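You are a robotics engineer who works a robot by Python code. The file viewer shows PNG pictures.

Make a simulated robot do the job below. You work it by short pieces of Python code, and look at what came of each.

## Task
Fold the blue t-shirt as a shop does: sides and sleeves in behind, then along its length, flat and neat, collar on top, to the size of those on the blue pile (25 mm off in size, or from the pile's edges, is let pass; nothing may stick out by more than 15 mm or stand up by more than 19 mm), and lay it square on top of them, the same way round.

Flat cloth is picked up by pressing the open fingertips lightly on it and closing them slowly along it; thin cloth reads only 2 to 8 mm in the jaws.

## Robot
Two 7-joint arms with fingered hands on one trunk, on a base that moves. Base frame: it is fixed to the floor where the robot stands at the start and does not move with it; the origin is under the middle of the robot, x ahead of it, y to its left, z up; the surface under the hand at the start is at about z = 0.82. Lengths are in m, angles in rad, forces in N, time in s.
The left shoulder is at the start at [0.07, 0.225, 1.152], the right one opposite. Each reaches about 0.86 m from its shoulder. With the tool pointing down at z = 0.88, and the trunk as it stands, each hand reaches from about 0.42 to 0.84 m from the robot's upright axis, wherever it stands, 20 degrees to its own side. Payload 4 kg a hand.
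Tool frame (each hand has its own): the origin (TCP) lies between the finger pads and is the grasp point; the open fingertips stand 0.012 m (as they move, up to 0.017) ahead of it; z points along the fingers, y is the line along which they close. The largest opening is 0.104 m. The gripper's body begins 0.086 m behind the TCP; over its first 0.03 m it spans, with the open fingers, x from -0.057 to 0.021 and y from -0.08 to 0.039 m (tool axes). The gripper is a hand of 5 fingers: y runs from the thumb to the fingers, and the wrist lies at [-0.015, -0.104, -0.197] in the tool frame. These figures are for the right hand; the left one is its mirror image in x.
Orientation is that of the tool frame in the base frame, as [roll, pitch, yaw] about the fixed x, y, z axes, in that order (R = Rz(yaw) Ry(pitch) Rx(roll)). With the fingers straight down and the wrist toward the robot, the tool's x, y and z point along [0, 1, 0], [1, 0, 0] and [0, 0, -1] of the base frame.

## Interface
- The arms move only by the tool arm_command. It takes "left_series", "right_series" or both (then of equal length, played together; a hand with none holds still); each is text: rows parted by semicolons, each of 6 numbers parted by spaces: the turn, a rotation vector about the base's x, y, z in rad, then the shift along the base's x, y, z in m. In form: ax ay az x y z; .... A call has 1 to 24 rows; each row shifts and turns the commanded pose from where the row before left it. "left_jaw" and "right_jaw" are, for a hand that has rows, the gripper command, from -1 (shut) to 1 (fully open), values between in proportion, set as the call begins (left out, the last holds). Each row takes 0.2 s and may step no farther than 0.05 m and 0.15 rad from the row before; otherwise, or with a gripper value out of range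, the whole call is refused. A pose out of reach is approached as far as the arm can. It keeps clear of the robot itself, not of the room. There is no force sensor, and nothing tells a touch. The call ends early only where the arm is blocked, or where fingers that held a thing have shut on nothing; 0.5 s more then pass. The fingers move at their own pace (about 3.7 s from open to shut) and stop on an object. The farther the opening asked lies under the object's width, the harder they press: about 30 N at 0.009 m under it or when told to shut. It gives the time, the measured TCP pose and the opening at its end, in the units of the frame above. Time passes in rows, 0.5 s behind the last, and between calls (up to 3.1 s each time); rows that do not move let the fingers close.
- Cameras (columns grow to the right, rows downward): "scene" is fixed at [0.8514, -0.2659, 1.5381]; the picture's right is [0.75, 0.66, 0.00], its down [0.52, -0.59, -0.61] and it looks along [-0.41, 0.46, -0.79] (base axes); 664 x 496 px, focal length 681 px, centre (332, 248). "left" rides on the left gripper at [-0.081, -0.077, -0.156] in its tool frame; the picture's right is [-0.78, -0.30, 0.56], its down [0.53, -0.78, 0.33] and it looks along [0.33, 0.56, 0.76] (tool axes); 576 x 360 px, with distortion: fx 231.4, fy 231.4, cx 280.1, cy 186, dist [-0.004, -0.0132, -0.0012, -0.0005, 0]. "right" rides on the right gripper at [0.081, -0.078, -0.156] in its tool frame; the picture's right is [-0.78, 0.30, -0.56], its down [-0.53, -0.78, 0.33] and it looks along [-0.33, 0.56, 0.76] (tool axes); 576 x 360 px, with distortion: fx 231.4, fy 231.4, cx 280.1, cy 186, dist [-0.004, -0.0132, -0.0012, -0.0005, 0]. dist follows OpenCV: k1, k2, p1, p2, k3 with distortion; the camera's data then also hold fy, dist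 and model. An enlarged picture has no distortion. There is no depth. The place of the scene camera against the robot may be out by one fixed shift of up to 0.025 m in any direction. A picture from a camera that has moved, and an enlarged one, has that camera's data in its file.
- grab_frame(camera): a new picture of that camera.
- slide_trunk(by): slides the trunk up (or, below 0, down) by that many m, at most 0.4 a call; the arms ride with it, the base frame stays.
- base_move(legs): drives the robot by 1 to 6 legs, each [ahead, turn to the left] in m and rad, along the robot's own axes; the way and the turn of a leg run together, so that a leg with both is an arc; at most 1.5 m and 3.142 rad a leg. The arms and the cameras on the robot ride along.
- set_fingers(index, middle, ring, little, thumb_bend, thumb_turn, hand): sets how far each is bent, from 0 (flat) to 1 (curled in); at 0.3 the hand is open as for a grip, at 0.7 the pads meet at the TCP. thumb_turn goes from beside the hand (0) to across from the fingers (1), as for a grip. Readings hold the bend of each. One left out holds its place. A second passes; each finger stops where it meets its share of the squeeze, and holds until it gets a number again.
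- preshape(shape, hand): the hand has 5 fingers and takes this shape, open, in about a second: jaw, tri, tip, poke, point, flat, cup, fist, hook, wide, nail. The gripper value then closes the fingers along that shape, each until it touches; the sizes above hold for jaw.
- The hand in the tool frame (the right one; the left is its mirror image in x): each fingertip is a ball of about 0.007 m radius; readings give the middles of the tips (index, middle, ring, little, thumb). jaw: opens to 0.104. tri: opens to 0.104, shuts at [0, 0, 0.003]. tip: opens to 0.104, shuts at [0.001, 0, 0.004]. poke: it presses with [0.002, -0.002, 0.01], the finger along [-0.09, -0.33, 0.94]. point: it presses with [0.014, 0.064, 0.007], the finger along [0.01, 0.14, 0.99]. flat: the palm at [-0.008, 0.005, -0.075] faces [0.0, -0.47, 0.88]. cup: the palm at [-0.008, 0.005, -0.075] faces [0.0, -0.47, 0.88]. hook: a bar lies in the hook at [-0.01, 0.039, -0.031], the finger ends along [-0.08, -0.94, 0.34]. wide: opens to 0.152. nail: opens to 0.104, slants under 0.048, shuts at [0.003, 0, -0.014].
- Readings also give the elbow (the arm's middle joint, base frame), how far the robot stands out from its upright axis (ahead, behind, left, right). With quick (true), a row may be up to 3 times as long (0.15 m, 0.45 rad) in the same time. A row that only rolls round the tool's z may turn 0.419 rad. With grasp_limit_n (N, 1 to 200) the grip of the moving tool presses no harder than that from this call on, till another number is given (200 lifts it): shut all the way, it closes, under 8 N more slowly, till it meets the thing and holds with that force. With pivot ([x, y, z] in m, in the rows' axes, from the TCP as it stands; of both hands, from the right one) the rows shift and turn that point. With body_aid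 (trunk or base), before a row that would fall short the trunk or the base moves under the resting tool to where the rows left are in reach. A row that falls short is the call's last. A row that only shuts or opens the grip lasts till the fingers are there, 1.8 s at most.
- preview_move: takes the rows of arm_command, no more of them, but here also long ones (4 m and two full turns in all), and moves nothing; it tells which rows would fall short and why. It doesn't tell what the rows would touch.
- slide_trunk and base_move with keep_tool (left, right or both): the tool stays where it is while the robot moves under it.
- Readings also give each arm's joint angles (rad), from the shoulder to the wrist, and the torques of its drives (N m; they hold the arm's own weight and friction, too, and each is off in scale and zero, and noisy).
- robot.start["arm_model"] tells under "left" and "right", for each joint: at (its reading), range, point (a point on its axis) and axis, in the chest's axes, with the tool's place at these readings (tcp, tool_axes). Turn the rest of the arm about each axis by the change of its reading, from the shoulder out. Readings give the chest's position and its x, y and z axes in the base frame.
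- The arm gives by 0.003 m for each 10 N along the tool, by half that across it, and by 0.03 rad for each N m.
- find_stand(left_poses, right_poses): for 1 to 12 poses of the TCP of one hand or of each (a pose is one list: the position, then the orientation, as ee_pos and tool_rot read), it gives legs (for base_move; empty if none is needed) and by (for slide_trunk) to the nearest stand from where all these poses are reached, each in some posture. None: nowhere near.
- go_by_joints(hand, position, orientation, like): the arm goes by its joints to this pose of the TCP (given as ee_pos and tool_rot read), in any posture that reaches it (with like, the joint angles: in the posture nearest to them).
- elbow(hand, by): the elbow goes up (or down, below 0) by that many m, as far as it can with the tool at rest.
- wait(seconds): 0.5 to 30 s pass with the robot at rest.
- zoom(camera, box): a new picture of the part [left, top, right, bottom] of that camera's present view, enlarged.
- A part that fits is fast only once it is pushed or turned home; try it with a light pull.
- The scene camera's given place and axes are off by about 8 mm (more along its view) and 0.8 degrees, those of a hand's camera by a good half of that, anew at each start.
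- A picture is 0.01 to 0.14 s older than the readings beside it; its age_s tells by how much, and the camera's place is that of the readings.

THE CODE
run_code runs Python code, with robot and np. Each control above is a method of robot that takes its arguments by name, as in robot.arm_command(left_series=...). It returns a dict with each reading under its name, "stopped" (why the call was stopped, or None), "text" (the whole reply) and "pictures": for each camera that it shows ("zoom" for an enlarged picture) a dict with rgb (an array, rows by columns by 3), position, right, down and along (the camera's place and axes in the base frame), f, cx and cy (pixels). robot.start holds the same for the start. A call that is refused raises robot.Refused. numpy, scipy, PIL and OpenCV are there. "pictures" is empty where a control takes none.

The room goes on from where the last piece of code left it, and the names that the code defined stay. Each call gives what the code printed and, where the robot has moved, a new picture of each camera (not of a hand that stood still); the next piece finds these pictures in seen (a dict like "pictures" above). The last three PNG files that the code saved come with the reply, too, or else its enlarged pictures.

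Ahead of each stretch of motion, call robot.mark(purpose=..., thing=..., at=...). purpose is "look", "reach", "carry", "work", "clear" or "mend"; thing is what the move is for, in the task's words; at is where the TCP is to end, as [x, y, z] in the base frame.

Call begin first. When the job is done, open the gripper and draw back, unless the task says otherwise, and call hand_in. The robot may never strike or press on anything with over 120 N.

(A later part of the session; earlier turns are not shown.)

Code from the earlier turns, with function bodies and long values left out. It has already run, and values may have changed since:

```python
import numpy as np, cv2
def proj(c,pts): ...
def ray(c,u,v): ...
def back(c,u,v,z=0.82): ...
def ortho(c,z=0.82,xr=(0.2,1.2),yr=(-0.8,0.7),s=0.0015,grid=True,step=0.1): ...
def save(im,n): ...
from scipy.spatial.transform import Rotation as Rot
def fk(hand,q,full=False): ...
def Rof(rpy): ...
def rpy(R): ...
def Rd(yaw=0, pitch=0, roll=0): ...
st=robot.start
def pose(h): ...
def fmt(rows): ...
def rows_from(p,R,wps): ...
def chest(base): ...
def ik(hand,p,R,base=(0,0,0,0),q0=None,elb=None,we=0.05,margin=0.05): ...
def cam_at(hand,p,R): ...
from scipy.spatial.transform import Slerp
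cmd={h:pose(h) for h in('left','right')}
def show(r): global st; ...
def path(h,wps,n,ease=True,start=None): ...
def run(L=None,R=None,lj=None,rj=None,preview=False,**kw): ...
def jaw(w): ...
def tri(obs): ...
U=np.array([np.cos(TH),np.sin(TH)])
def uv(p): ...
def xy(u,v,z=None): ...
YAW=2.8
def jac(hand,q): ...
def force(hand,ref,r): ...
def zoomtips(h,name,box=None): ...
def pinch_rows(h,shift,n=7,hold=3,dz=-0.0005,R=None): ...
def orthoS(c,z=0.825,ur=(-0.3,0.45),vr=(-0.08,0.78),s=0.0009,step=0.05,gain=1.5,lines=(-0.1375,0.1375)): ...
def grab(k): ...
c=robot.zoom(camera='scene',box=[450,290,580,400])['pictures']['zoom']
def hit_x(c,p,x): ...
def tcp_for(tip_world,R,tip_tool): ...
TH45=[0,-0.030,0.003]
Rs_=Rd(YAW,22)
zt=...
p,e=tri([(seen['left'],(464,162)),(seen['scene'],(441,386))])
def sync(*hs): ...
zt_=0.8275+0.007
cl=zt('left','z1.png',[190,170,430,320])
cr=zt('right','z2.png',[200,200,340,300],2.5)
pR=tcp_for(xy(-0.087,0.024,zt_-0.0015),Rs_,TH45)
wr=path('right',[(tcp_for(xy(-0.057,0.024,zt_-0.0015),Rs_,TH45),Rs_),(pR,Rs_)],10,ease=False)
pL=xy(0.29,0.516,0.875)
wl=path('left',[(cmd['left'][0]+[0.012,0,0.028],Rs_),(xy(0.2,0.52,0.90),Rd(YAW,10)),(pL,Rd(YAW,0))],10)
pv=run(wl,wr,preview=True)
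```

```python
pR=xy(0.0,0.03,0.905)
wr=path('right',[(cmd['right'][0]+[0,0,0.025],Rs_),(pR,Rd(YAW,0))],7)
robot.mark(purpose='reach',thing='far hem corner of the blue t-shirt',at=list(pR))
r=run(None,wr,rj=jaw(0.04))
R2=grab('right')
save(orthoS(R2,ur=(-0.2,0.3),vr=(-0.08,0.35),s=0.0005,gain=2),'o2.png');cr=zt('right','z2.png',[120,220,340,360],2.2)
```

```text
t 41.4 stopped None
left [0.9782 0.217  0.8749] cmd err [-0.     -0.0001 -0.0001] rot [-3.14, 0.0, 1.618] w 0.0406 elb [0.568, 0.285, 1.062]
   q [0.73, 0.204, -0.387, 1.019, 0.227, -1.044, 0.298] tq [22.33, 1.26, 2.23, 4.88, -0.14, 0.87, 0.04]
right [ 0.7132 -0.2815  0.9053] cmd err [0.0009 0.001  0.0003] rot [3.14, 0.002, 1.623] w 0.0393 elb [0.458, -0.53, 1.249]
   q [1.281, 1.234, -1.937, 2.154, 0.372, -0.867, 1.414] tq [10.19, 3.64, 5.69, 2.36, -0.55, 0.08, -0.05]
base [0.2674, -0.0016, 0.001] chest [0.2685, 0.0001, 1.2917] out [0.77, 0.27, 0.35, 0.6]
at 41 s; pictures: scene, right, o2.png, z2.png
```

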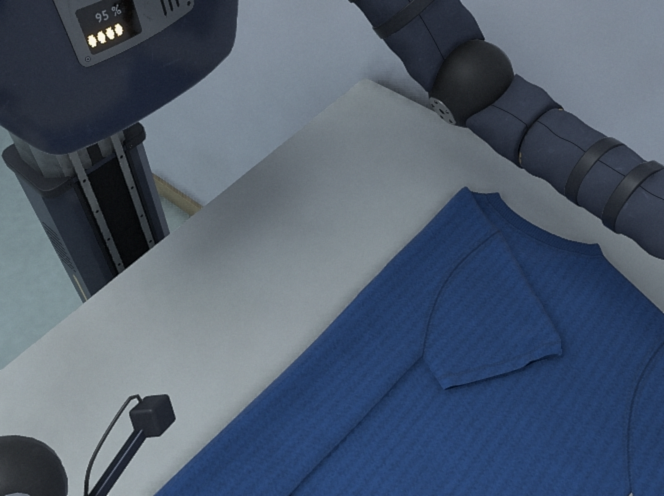

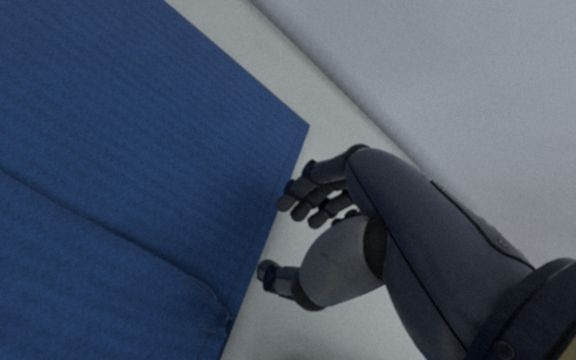

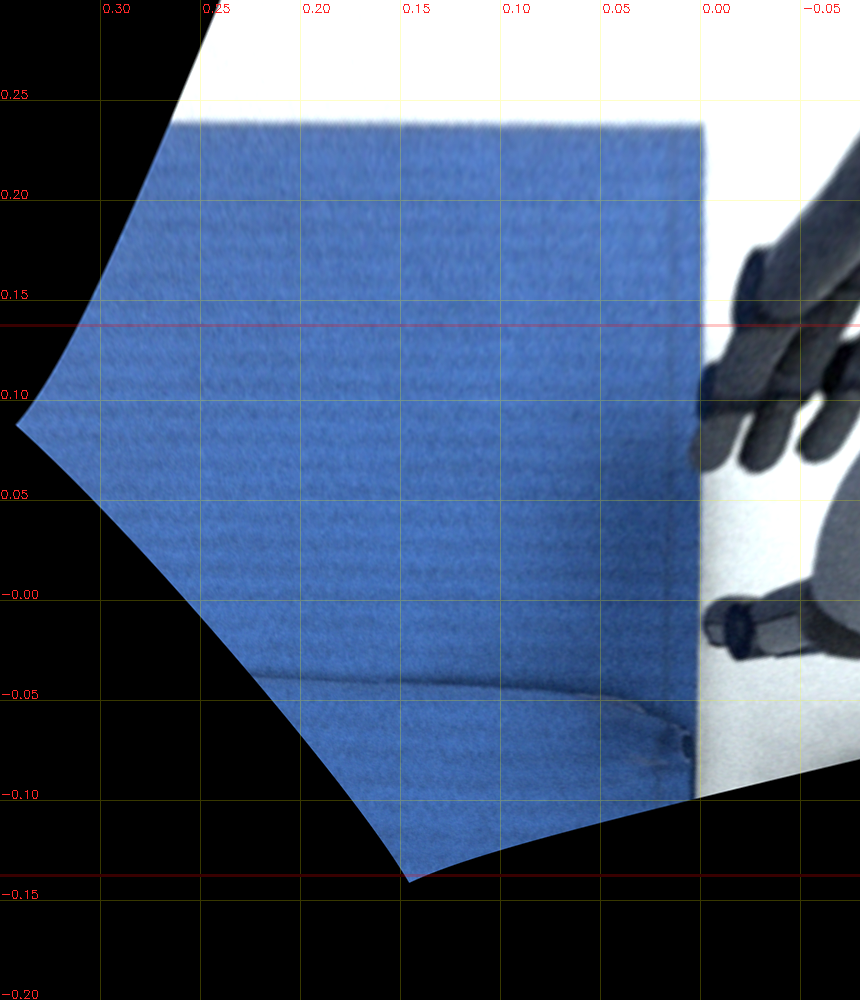

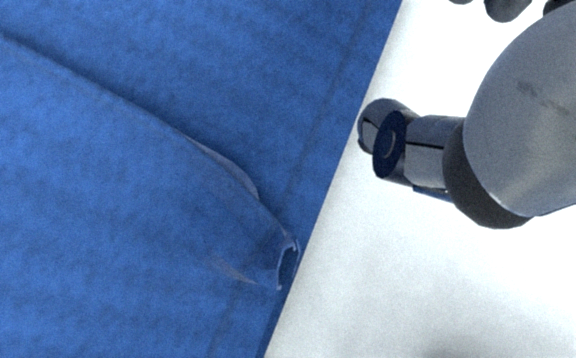

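```python
sync()
gL=xy(0.316,0.518);gR=xy(0.204,0.033)
Rg=Rd(YAW,0.8)
wl=path('left',[([*(gL-U*0.004),0.85],Rg),([*gL,0.831],Rg)],10)
wr=path('right',[([*(gR-U*0.03),0.868],Rg),([*gR,0.842],Rg),([*gR,0.831],Rg)],10)
pv=run(wl,wr,preview=True)
ref=st
if 'every row' in pv['text']:
    robot.mark(purpose='reach',thing='far sleeve and far hem corner of the blue t-shirt',at=[*gL,0.831])
    r=run(wl,wr)
    zoomtips('left','z1.png');zoomtips('right','z2.png')
```

```text
every row is in reach
left fingertips at the last pose, as now bent (base frame): [[1.032, 0.216, 0.828], [1.031, 0.233, 0.828], [1.03, 0.25, 0.832], [1.031, 0.264, 0.844], [0.978, 0.219, 0.828]]
right fingertips at the last pose, as now bent (base frame): [[0.943, -0.263, 0.827], [0.943, -0.28, 0.827], [0.945, -0.296, 0.831], [0.947, -0.312, 0.843], [0.888, -0.272, 0.827]]
t 43.9 stopped None
left [1.0034 0.2202 0.8327] cmd err [-0.0007 -0.0001  0.0017] rot [3.131, 0.002, 1.616] w 0.0406 elb [0.593, 0.262, 1.085]
   q [0.834, 0.136, -0.394, 0.665, 0.234, -0.805, 0.243] tq [21.58, 1.03, 0.75, 4.63, -0.26, 0.58, 0.01]
right [ 0.9156 -0.2704  0.8336] cmd err [-0.0003 -0.0008  0.0026] rot [3.131, 0.002, 1.623] w 0.0396 elb [0.591, -0.42, 1.206]
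   q [1.274, 0.688, -1.946, 1.237, 0.784, -0.503, 1.129] tq [14.21, 1.9, 4.43, 0.48, -0.25, 0.05, -0.04]
base [0.2674, -0.0016, 0.001] chest [0.2668, 0.0002, 1.2915] out [0.8, 0.27, 0.33, 0.5]
at 44 s; pictures: scene, right, left, z1.png, z2.png
```

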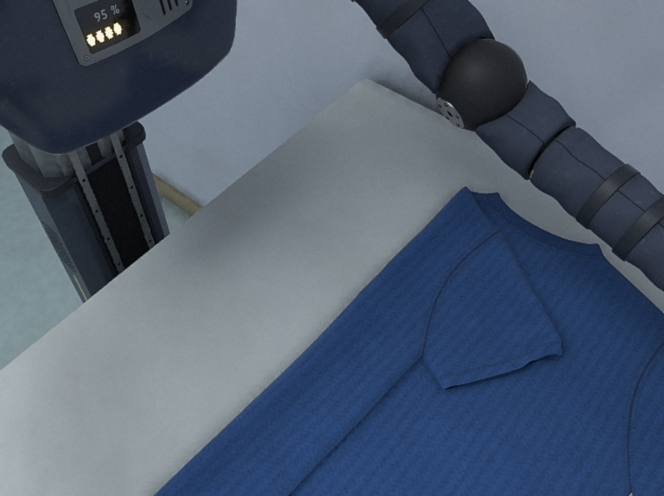

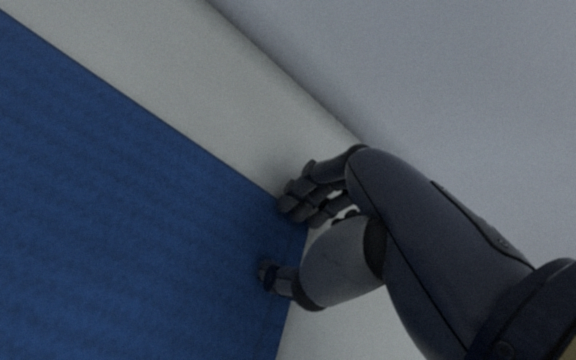

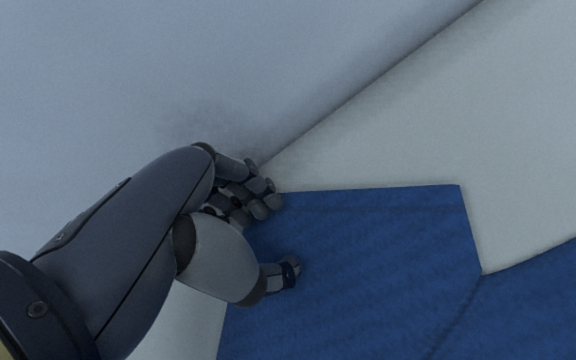

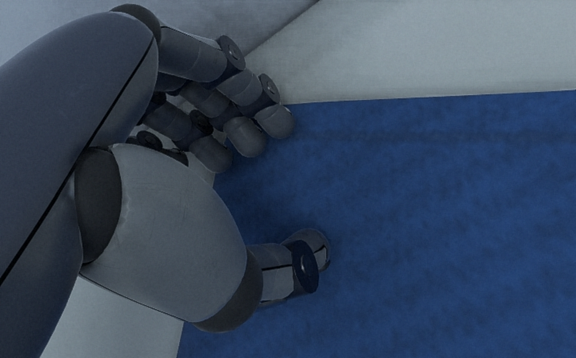

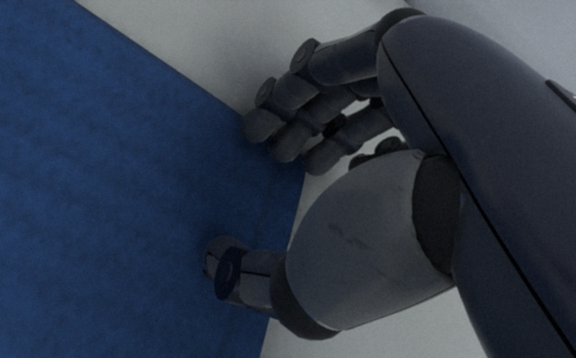

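```python
robot.mark(purpose='reach',thing='far sleeve and far hem corner of the blue t-shirt',at=[*(gL-U*0.02),0.8305])
r=run(pinch_rows('left',-U*0.020,n=6,hold=3,R=Rd(YAW,-0.3)),pinch_rows('right',-U*0.020,n=6,hold=3,R=Rd(YAW,-0.3)),lj=-1,rj=-1)
for h in('left','right'):print(h,r[h+'_fingertips'])
pL=xy(0.262,0.520,0.895);pR=xy(0.170,0.031,0.866)
robot.mark(purpose='work',thing='far side and sleeve of the blue t-shirt',at=list(pL))
r=run(path('left',[(xy(0.291,0.519,0.852),Rd(YAW)),(pL,Rd(YAW))],6),path('right',[(xy(0.182,0.032,0.845),Rd(YAW)),(pR,Rd(YAW))],6))
zoomtips('left','z1.png');zoomtips('right','z2.png');save(orthoS(grab('scene'),gain=1.8),'o1.png')
```

```text
t 46.2 stopped None
left [0.9838 0.2191 0.8331] cmd err [-0.0003 -0.0002  0.0026] rot [3.142, 0.0, 1.616] w 0.0 elb [0.574, 0.273, 1.065]
   q [0.75, 0.168, -0.391, 0.833, 0.22, -0.888, 0.274] tq [19.19, 1.42, 1.08, 2.82, -0.16, 0.56, -0.06]
right [ 0.897  -0.2704  0.8341] cmd err [0.001  0.0002 0.0036] rot [3.142, -0.002, 1.623] w 0.0 elb [0.581, -0.432, 1.207]
   q [1.264, 0.737, -1.93, 1.323, 0.731, -0.539, 1.168] tq [13.14, 2.7, 3.6, 0.49, -0.31, -0.23, -0.05]
base [0.2674, -0.0016, 0.001] chest [0.2667, 0.0004, 1.2914] out [0.76, 0.27, 0.34, 0.51]
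left [[-0.006, 0.0024, 0.0044], [0.011, 0.002, 0.0035], [0.0277, 0.0005, -0.0002], [0.0434, 0.0032, -0.0117], [0.0009, -0.0104, 0.004]]
right [[0.0042, 0.0057, 0.0056], [-0.0107, 0.0043, 0.0042], [-0.0283, -0.0002, -0.0007], [-0.0431, 0.0011, -0.0117], [-0.001, -0.0083, 0.0036]]
t 47.8 stopped None
left [0.9501 0.219  0.8953] cmd err [ 0.     -0.0007  0.0003] rot [3.142, 0.0, 1.618] w 0.0 elb [0.547, 0.303, 1.048]
   q [0.649, 0.262, -0.391, 1.236, 0.239, -1.161, 0.34] tq [21.1, 2.5, 2.84, 4.08, -0.17, 0.67, -0.09]
right [ 0.8815 -0.2746  0.8655] cmd err [-0.0006 -0.0014 -0.0005] rot [-3.14, 0.0, 1.621] w 0.0 elb [0.569, -0.453, 1.23]
   q [1.339, 0.819, -1.953, 1.473, 0.728, -0.604, 1.189] tq [15.76, 2.19, 6.07, 0.2, -0.47, 0.1, -0.09]
base [0.2674, -0.0016, 0.001] chest [0.2681, 0.0001, 1.2922] out [0.72, 0.27, 0.37, 0.53]
at 48 s; pictures: scene, right, left, z1.png, z2.png, o1.png
```

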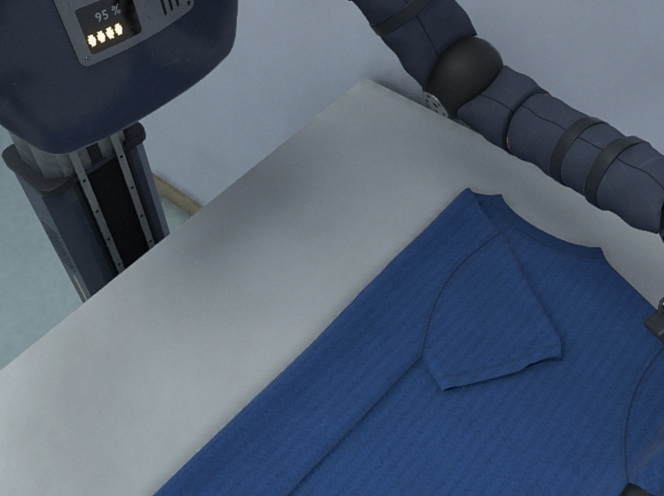

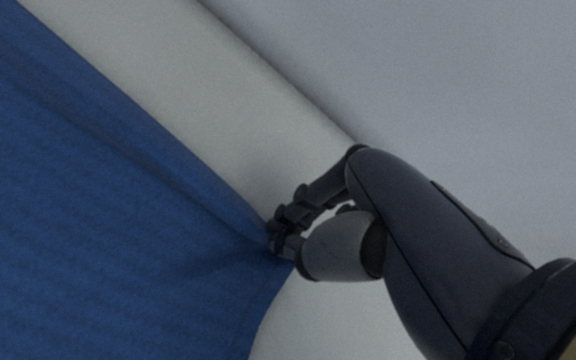

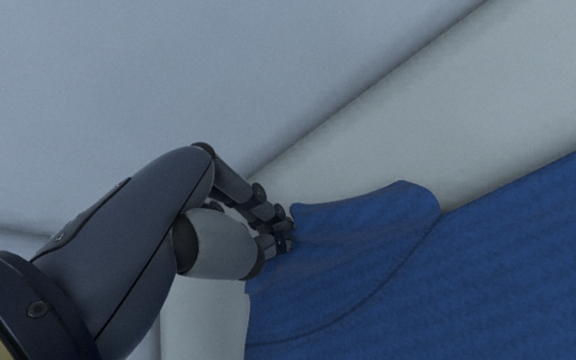

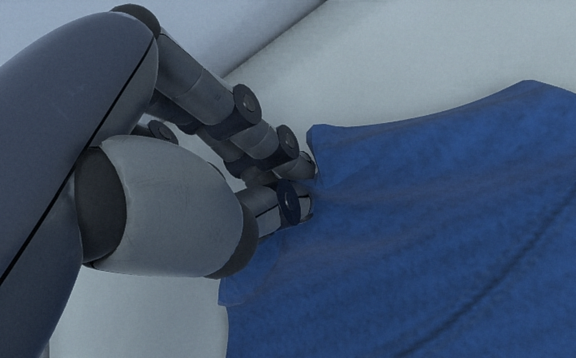

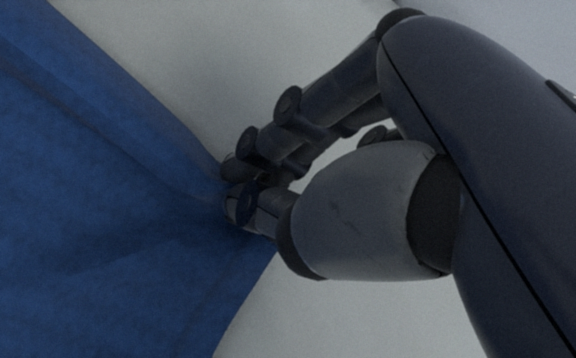

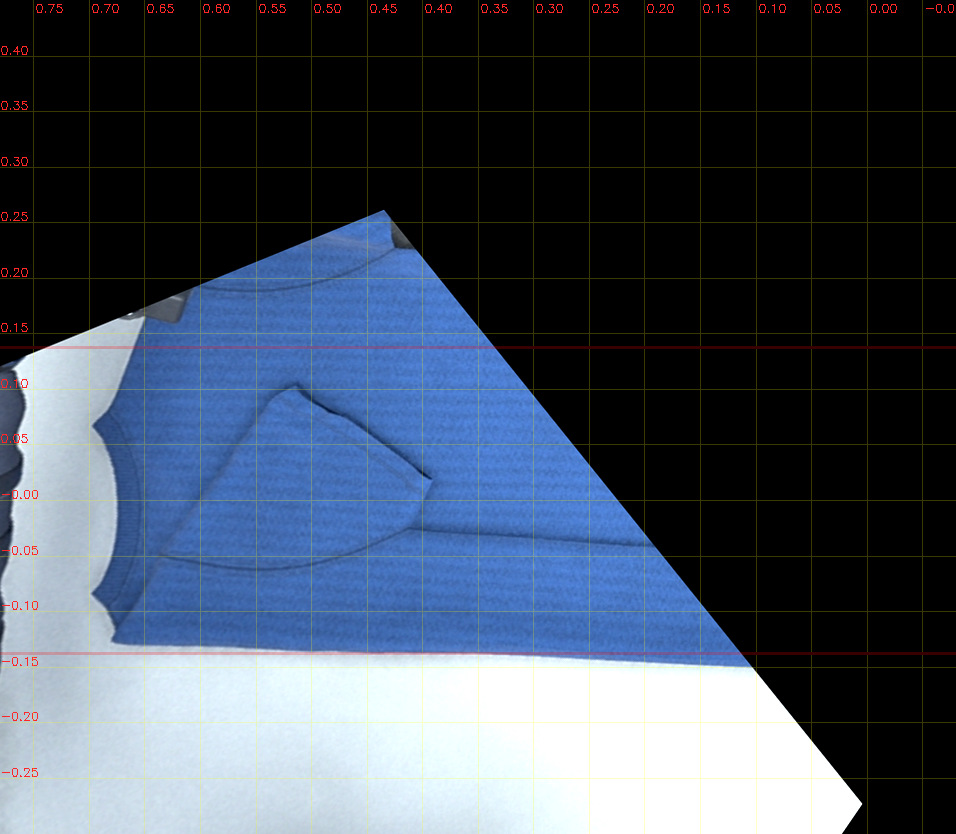

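```python
pL=xy(-0.012,0.521,0.856);pR=xy(0.069,0.029,0.848)
def along(h,wps,n,ease=True):
    # waypoints evenly spaced in time, so that both hands pass theirs together
    from scipy.interpolate import PchipInterpolator
    ps=np.array([cmd[h][0]]+[np.array(w[0],float) for w in wps]);Rs=Rot.from_matrix(np.array([cmd[h][1]]+[w[1] for w in wps]))
    s=np.linspace(0,1,len(ps));t=np.arange(1,n+1)/n
    if ease:t=0.6*t+0.4*(1-np.cos(np.pi*t))/2
    t=np.clip(t,0,1)
    return list(zip(PchipInterpolator(s,ps)(t),Slerp(s,Rs)(t).as_matrix()))
wl=along('left',[(xy(0.21,0.522,0.95),Rd(YAW)),(xy(0.145,0.522,0.99),Rd(YAW)),(xy(0.095,0.522,0.985),Rd(YAW)),(xy(0.04,0.522,0.94),Rd(YAW)),(xy(0.003,0.522,0.89),Rd(YAW)),(pL,Rd(YAW))],18)
wr=along('right',[(xy(0.148,0.028,0.884),Rd(YAW)),(xy(0.123,0.027,0.894),Rd(YAW)),(xy(0.105,0.027,0.892),Rd(YAW)),(xy(0.086,0.027,0.879),Rd(YAW,3)),(xy(0.074,0.028,0.863),Rd(YAW,6)),(pR,Rd(YAW,8))],18)
pv=run(wl,wr,preview=True)
if 'every row' in pv['text']:
    robot.mark(purpose='work',thing='far side and sleeve of the blue t-shirt',at=list(pL))
    r=run(wl,wr)
    save(orthoS(grab('scene'),gain=1.8),'o1.png');save(orthoS(grab('right'),ur=(-0.2,0.3),vr=(-0.08,0.35),s=0.0005,gain=2),'o2.png');save(orthoS(grab('left'),ur=(-0.2,0.3),vr=(0.25,0.75),s=0.0005,gain=1.6),'o3.png')
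```

```text
every row is in reach
left fingertips at the last pose, as now bent (base frame): [[0.681, 0.2, 0.851], [0.678, 0.216, 0.852], [0.676, 0.235, 0.856], [0.677, 0.25, 0.868], [0.669, 0.206, 0.853]]
right fingertips at the last pose, as now bent (base frame): [[0.787, -0.274, 0.843], [0.787, -0.291, 0.843], [0.783, -0.309, 0.848], [0.783, -0.324, 0.86], [0.776, -0.282, 0.844]]
t 52.2 stopped None
left [0.6768 0.2068 0.8565] cmd err [ 0.0004 -0.0005  0.0005] rot [3.142, -0.002, 1.618] w 0.0 elb [0.309, 0.372, 0.997]
   q [-0.162, 0.483, -0.353, 2.175, 0.03, -1.281, 0.614] tq [4.72, 4.06, 2.5, 4.78, -0.42, 0.7, -0.01]
right [ 0.7819 -0.2815  0.8477] cmd err [ 0.0006 -0.0013 -0.0003] rot [2.998, 0.002, 1.619] w 0.0 elb [0.495, -0.503, 1.206]
   q [1.103, 1.059, -1.866, 1.854, 0.075, -0.737, 1.625] tq [11.04, 4.02, 5.7, 2.53, -0.61, -0.12, -0.11]
base [0.2674, -0.0016, 0.001] chest [0.2682, -0.0, 1.2915] out [0.55, 0.27, 0.44, 0.58]
at 53 s; pictures: scene, right, left, o1.png, o2.png, o3.png
```

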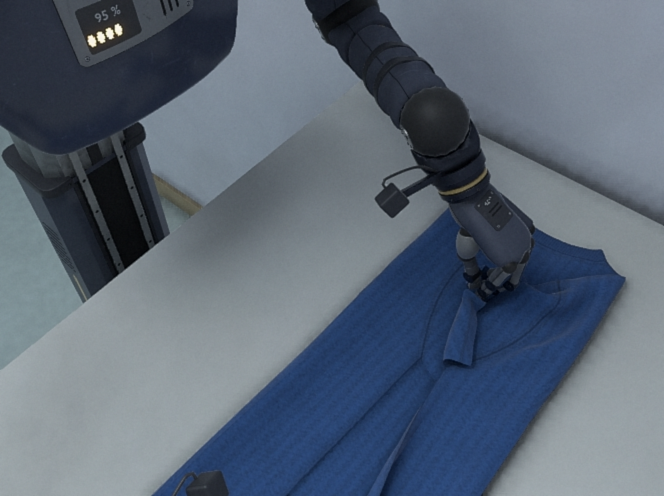

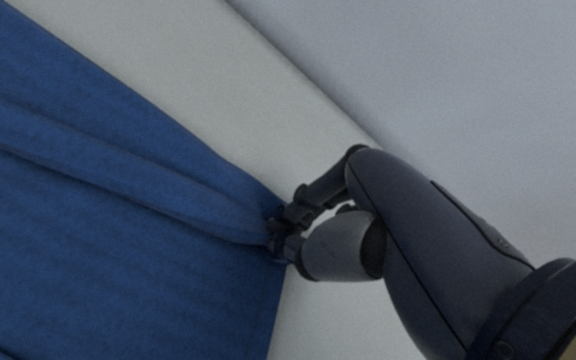

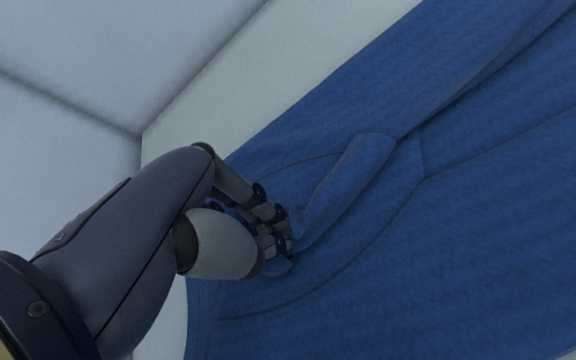

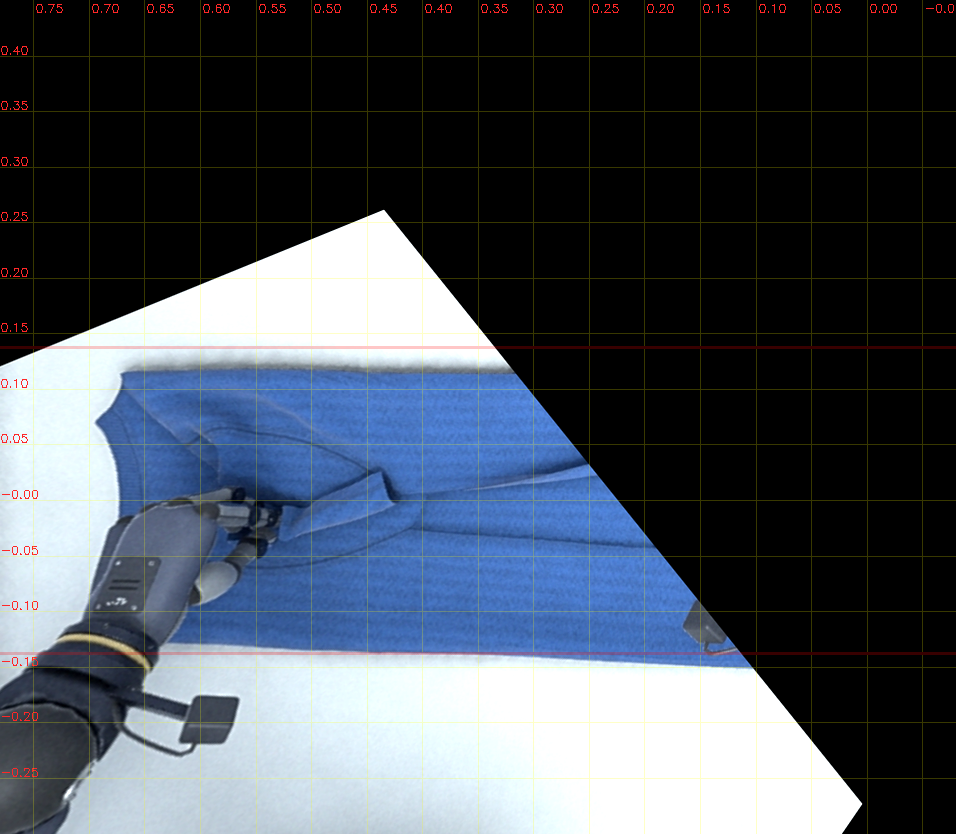

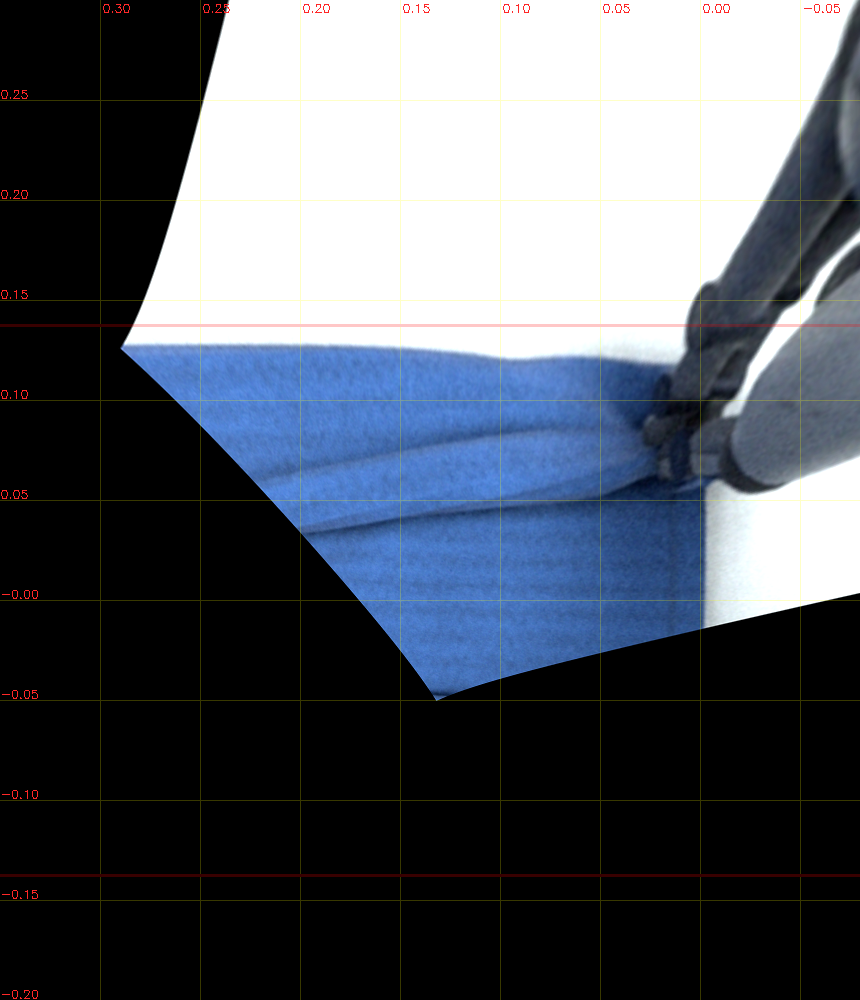

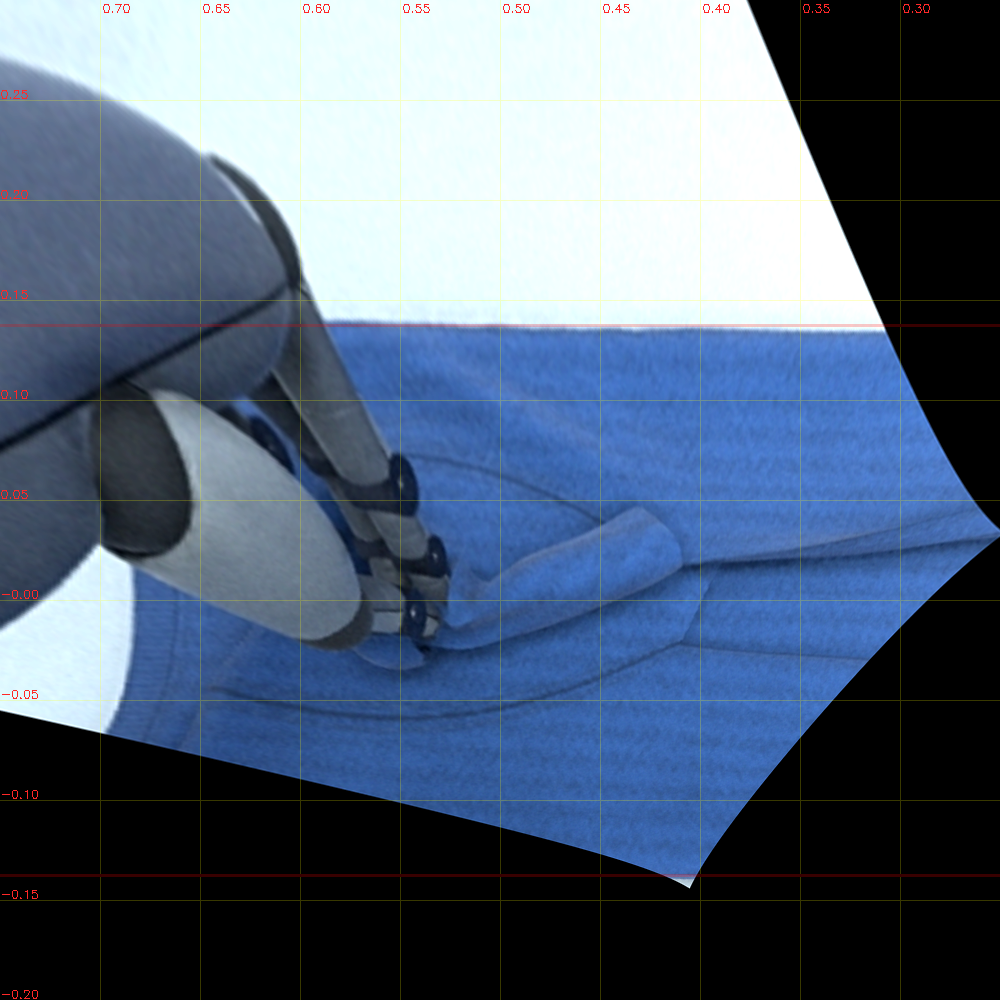

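```python
pL=xy(0.019,0.521,0.853);pR=xy(0.077,0.029,0.847)
wl=along('left',[(xy(0.012,0.521,0.885),Rd(YAW)),(xy(0.034,0.521,0.89),Rd(YAW)),(pL,Rd(YAW))],10)
wr=along('right',[(xy(0.077,0.028,0.856),Rd(YAW,8)),(xy(0.082,0.028,0.857),Rd(YAW,8)),(pR,Rd(YAW,8))],10)
robot.mark(purpose='work',thing='far side and sleeve of the blue t-shirt',at=list(pL))
r=run(wl,wr)
save(orthoS(grab('scene'),0.83,gain=1.8),'o1.png');save(orthoS(grab('right'),0.833,ur=(-0.2,0.3),vr=(-0.08,0.35),s=0.0005,gain=2),'o2.png');save(orthoS(grab('left'),0.833,ur=(-0.2,0.3),vr=(0.25,0.75),s=0.0005,gain=1.6),'o3.png')
```

```text
t 55.0 stopped None
left [0.7079 0.2088 0.8527] cmd err [ 0.0006 -0.     -0.0003] rot [3.142, -0.002, 1.618] w 0.0 elb [0.335, 0.365, 0.992]
   q [-0.073, 0.457, -0.353, 2.08, 0.065, -1.272, 0.581] tq [6.79, 3.4, 2.33, 4.69, -0.54, 0.59, -0.03]
right [ 0.7894 -0.2813  0.8468] cmd err [ 0.0001 -0.0015 -0.0002] rot [2.998, 0.002, 1.619] w 0.0 elb [0.498, -0.501, 1.204]
   q [1.101, 1.045, -1.855, 1.827, 0.093, -0.726, 1.611] tq [11.37, 3.68, 5.91, 2.21, -0.63, -0.21, -0.07]
base [0.2674, -0.0016, 0.001] chest [0.2681, -0.0, 1.2915] out [0.56, 0.27, 0.44, 0.57]
at 55 s; pictures: scene, right, left, o1.png, o2.png, o3.png
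```

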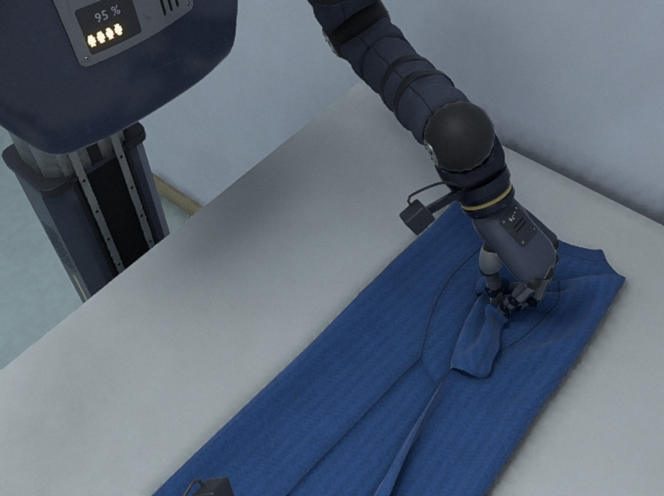

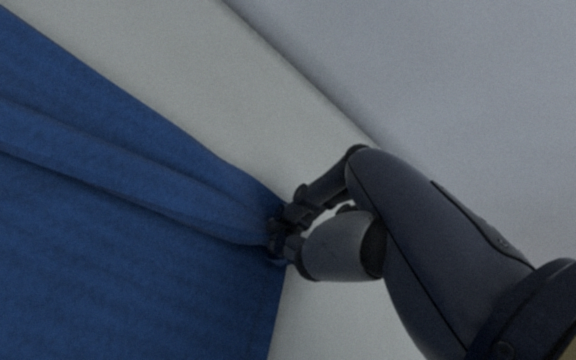

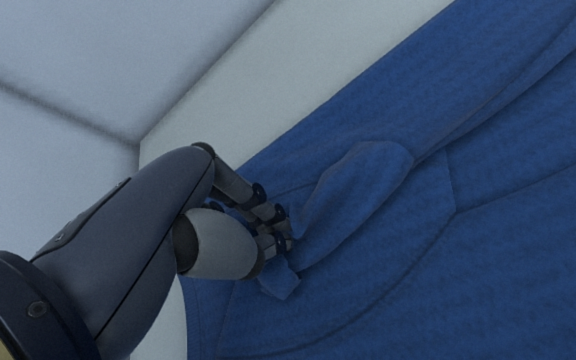

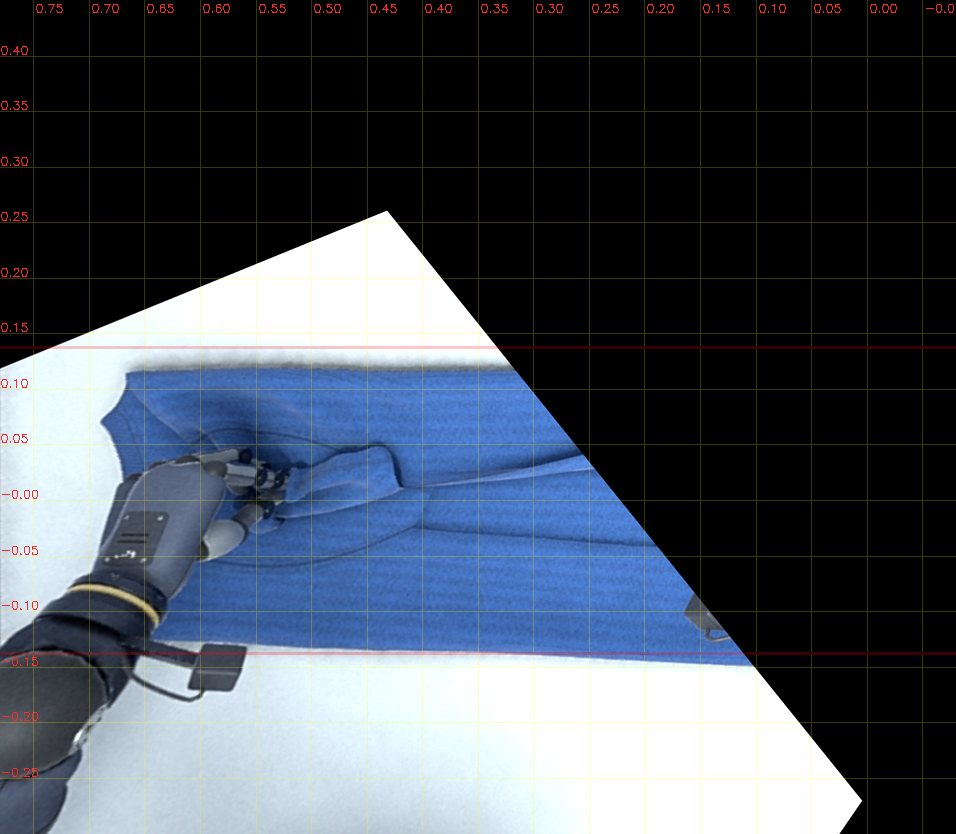

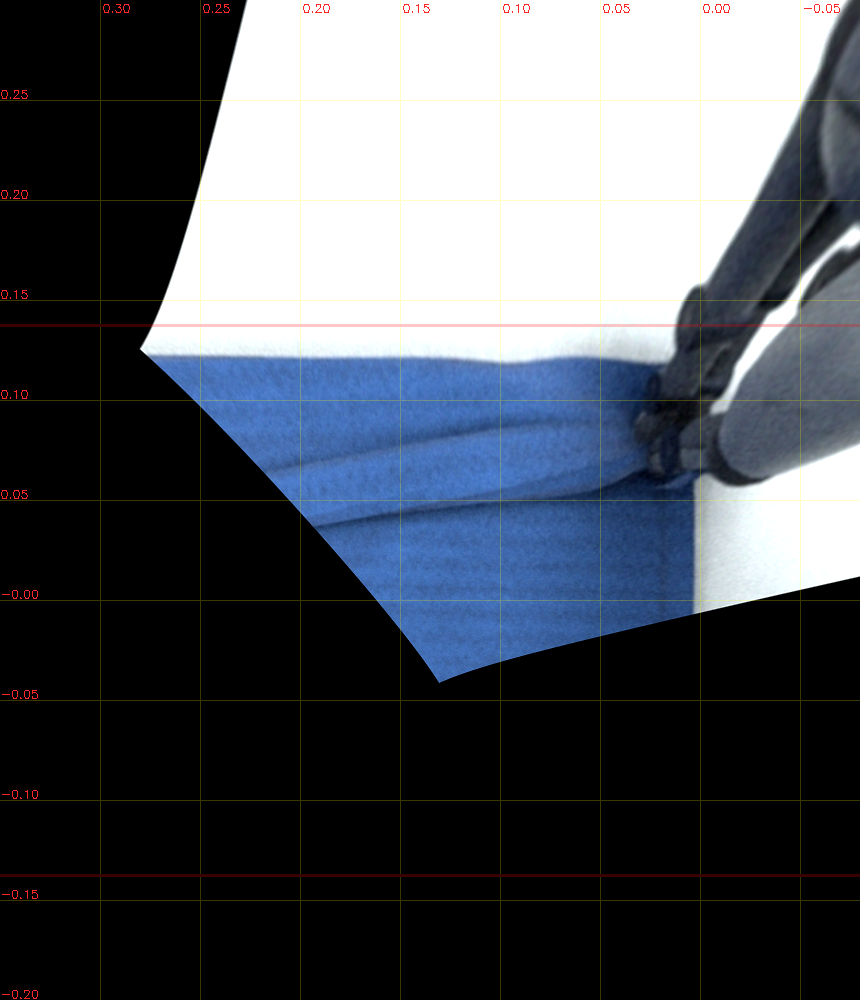

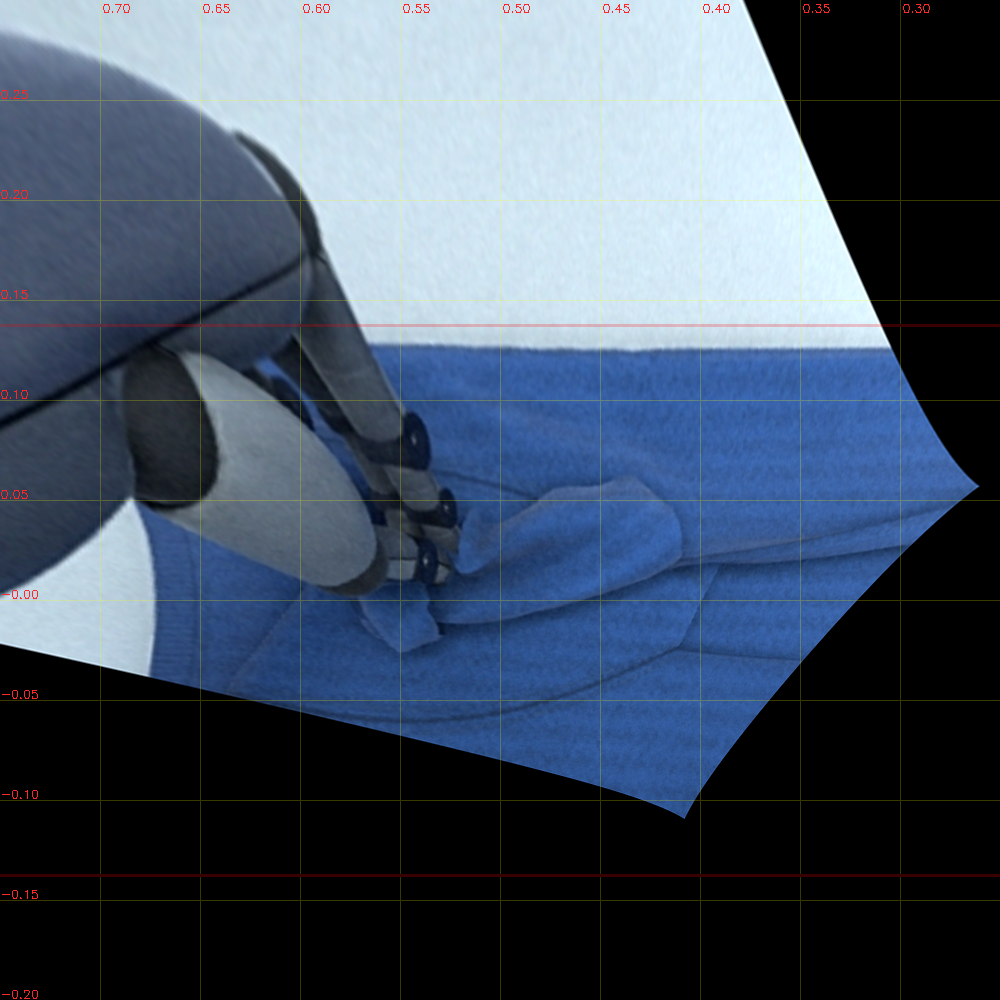

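```python
pL=xy(0.165,0.522,0.972);pR=xy(0.128,0.027,0.886)
wl=along('left',[(xy(0.035,0.522,0.905),Rd(YAW)),(xy(0.095,0.522,0.958),Rd(YAW)),(pL,Rd(YAW))],9)
wr=along('right',[(xy(0.086,0.028,0.864),Rd(YAW,6)),(xy(0.104,0.027,0.881),Rd(YAW,3)),(pR,Rd(YAW,0))],9)
robot.mark(purpose='mend',thing='far fold of the blue t-shirt',at=list(pL))
r=run(wl,wr)
save(orthoS(grab('scene'),0.83,gain=1.8),'o1.png')
```

```text
t 57.3 stopped None
left [0.8543 0.216  0.9723] cmd err [ 0.0012 -0.0009  0.0003] rot [-3.138, 0.0, 1.616] w 0.0 elb [0.499, 0.338, 1.025]
   q [0.482, 0.368, -0.332, 1.803, 0.264, -1.532, 0.426] tq [17.04, 2.9, 2.92, 4.06, -0.51, 0.79, 0.02]
right [ 0.8411 -0.2803  0.8855] cmd err [ 0.0008 -0.001  -0.0005] rot [3.138, -0.002, 1.618] w 0.0 elb [0.54, -0.482, 1.241]
   q [1.365, 0.948, -1.95, 1.686, 0.634, -0.686, 1.265] tq [13.9, 2.12, 6.64, 0.71, -0.69, 0.1, -0.05]
base [0.2674, -0.0016, 0.001] chest [0.2686, 0.0001, 1.2909] out [0.63, 0.27, 0.41, 0.56]
at 57 s; pictures: scene, right, left, o1.png
```

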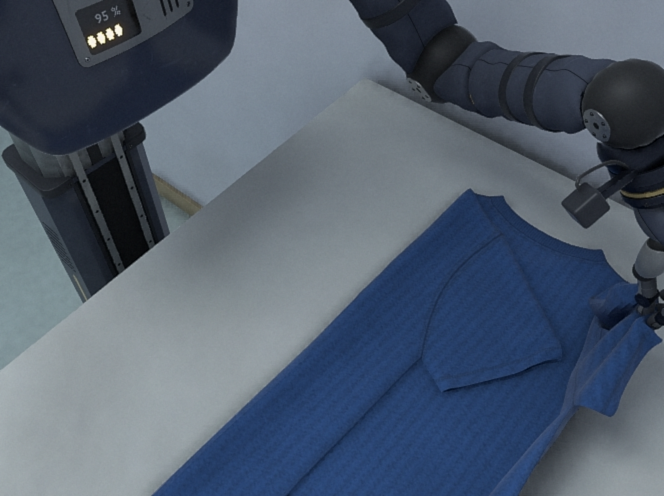

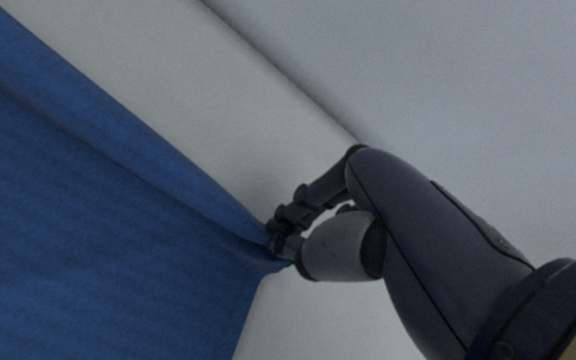

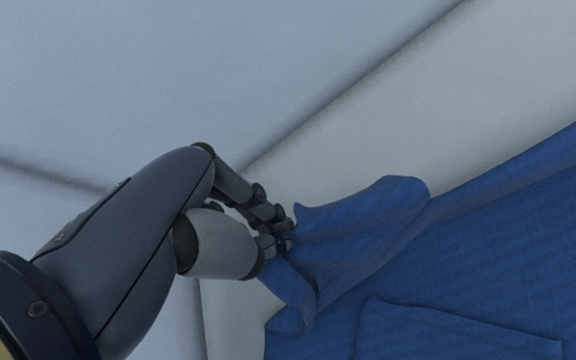

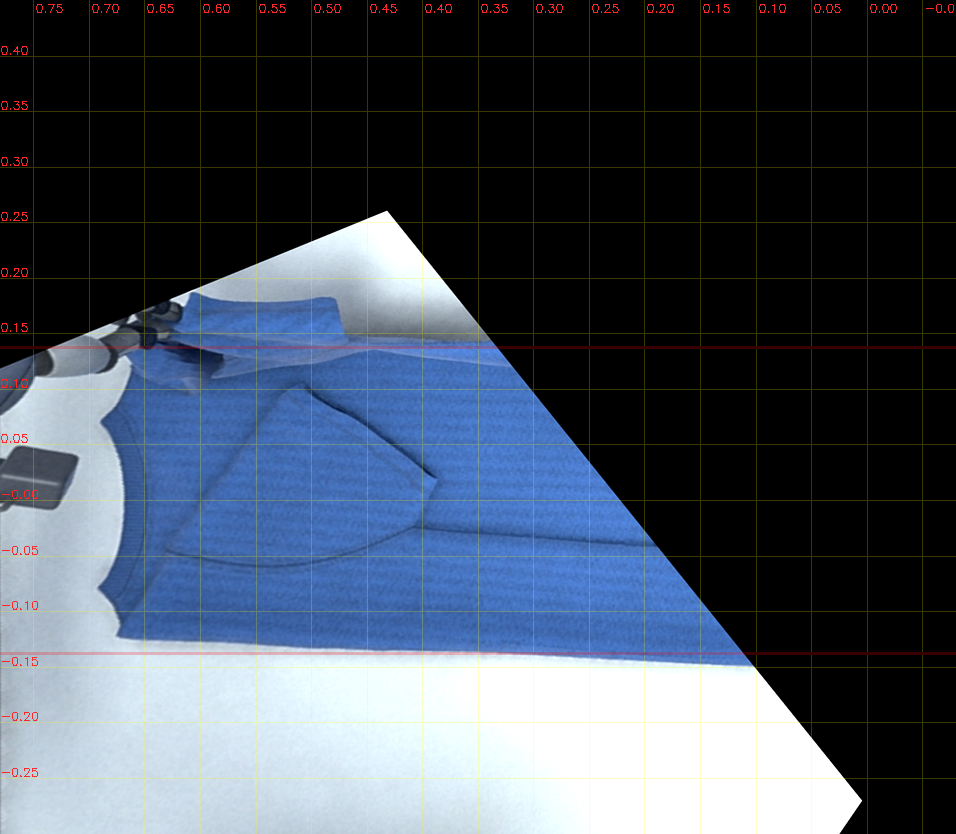

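```python
robot.mark(purpose='mend',thing='far fold of the blue t-shirt',at=list(xy(0.215,0.522,0.925)))
wl=along('left',[(xy(0.215,0.522,0.925),Rd(YAW))],4)
wr=along('right',[(xy(0.146,0.027,0.876),Rd(YAW,0))],4)
r=run(wl,wr)
save(orthoS(grab('scene'),0.83,gain=1.8),'o1.png')
```

```text
t 58.8 stopped None
left [0.9038 0.2188 0.9253] cmd err [ 0.0008 -0.0006  0.0003] rot [-3.14, 0.0, 1.616] w 0.0 elb [0.517, 0.322, 1.03]
   q [0.543, 0.318, -0.36, 1.525, 0.241, -1.332, 0.379] tq [17.8, 2.42, 2.98, 4.02, -0.41, 0.9, 0.01]
right [ 0.8591 -0.2791  0.8753] cmd err [ 0.0008 -0.0007 -0.0007] rot [3.136, -0.002, 1.618] w 0.0 elb [0.552, -0.471, 1.235]
   q [1.347, 0.894, -1.946, 1.595, 0.663, -0.649, 1.241] tq [15.26, 1.8, 6.22, 0.64, -0.4, 0.17, -0.07]
base [0.2674, -0.0016, 0.001] chest [0.2686, -0.0, 1.2909] out [0.68, 0.27, 0.39, 0.55]
at 59 s; pictures: scene, right, left, o1.png
```

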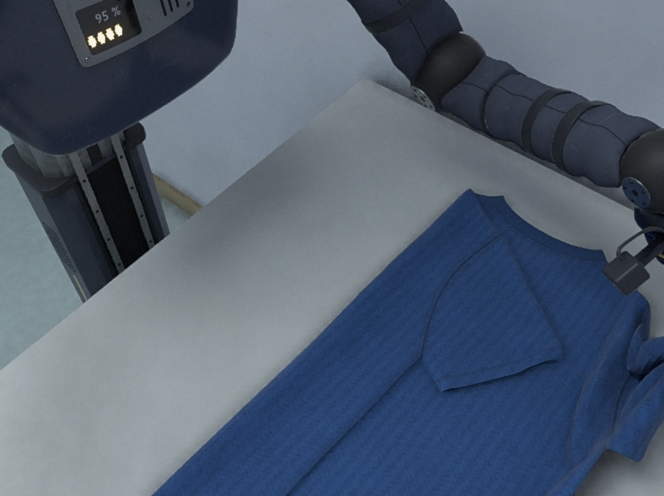

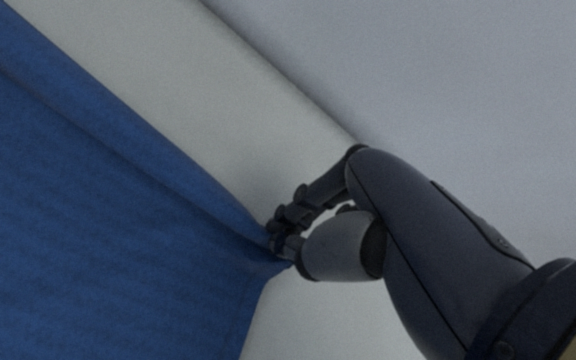

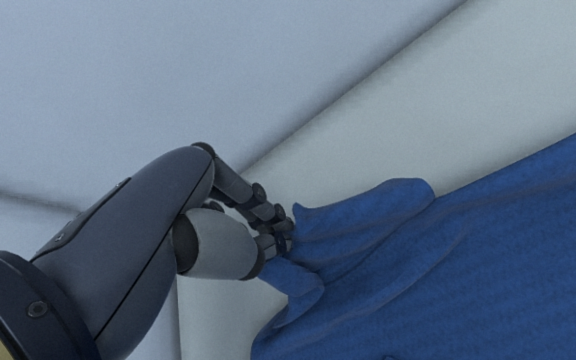

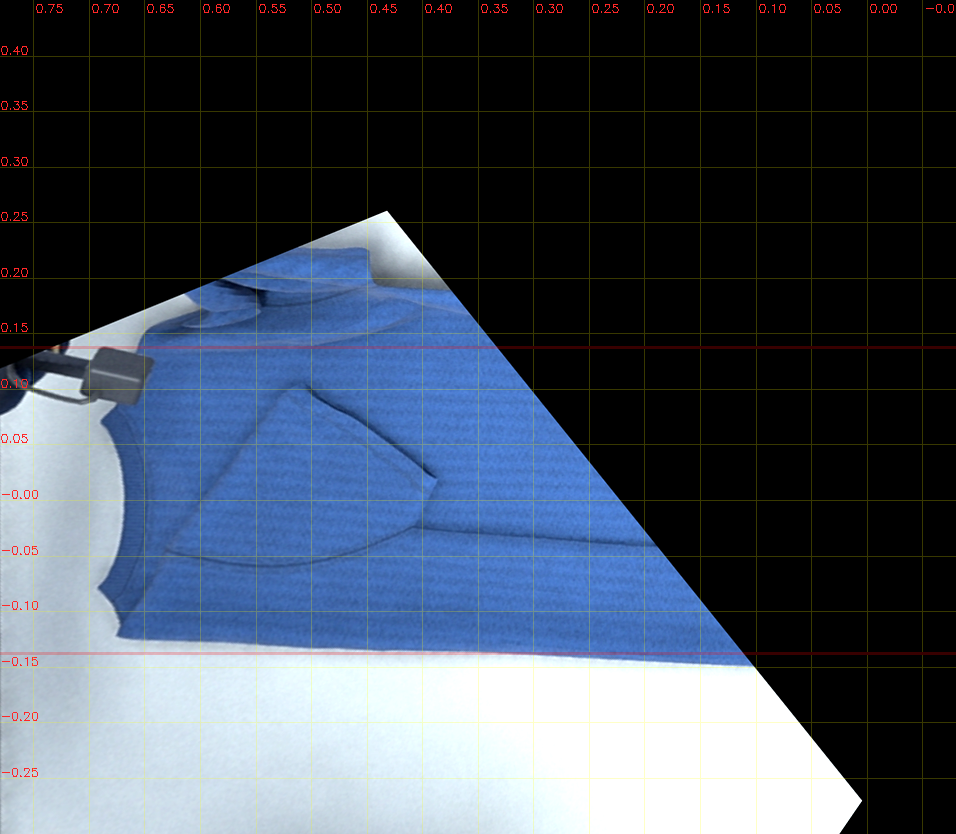

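```python
pL=xy(0.024,0.521,0.854);pR=xy(0.079,0.029,0.847)
wl=along('left',[(xy(0.168,0.522,0.968),Rd(YAW)),(xy(0.118,0.522,0.966),Rd(YAW)),(xy(0.072,0.522,0.93),Rd(YAW)),(xy(0.04,0.522,0.888),Rd(YAW)),(pL,Rd(YAW))],15)
wr=along('right',[(xy(0.128,0.027,0.887),Rd(YAW)),(xy(0.109,0.027,0.886),Rd(YAW)),(xy(0.093,0.027,0.876),Rd(YAW,3)),(xy(0.083,0.028,0.862),Rd(YAW,6)),(pR,Rd(YAW,8))],15)
robot.mark(purpose='work',thing='far side and sleeve of the blue t-shirt',at=list(pL))
r=run(wl,wr)
save(orthoS(grab('scene'),0.83,gain=1.8),'o1.png');save(orthoS(grab('right'),0.833,ur=(-0.2,0.3),vr=(-0.08,0.35),s=0.0005,gain=2),'o2.png');save(orthoS(grab('left'),0.833,ur=(-0.2,0.3),vr=(0.25,0.75),s=0.0005,gain=1.6),'o3.png')
```

```text
t 62.5 stopped None
left [0.7137 0.2084 0.8548] cmd err [ 0.0014 -0.0007  0.0008] rot [-3.142, -0.002, 1.618] w 0.0 elb [0.34, 0.363, 0.991]
   q [-0.054, 0.452, -0.353, 2.07, 0.07, -1.279, 0.574] tq [7.1, 3.48, 2.89, 4.86, -0.35, 0.6, -0.02]
right [ 0.7917 -0.2811  0.847 ] cmd err [ 0.0004 -0.0014  0.    ] rot [3.002, 0.002, 1.618] w 0.0 elb [0.5, -0.5, 1.205]
   q [1.11, 1.04, -1.859, 1.82, 0.106, -0.724, 1.604] tq [11.4, 4.01, 5.94, 1.86, -0.69, -0.24, -0.05]
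base [0.2674, -0.0016, 0.001] chest [0.2681, -0.0, 1.2916] out [0.56, 0.27, 0.44, 0.57]
at 62 s; pictures: scene, right, left, o1.png, o2.png, o3.png
```

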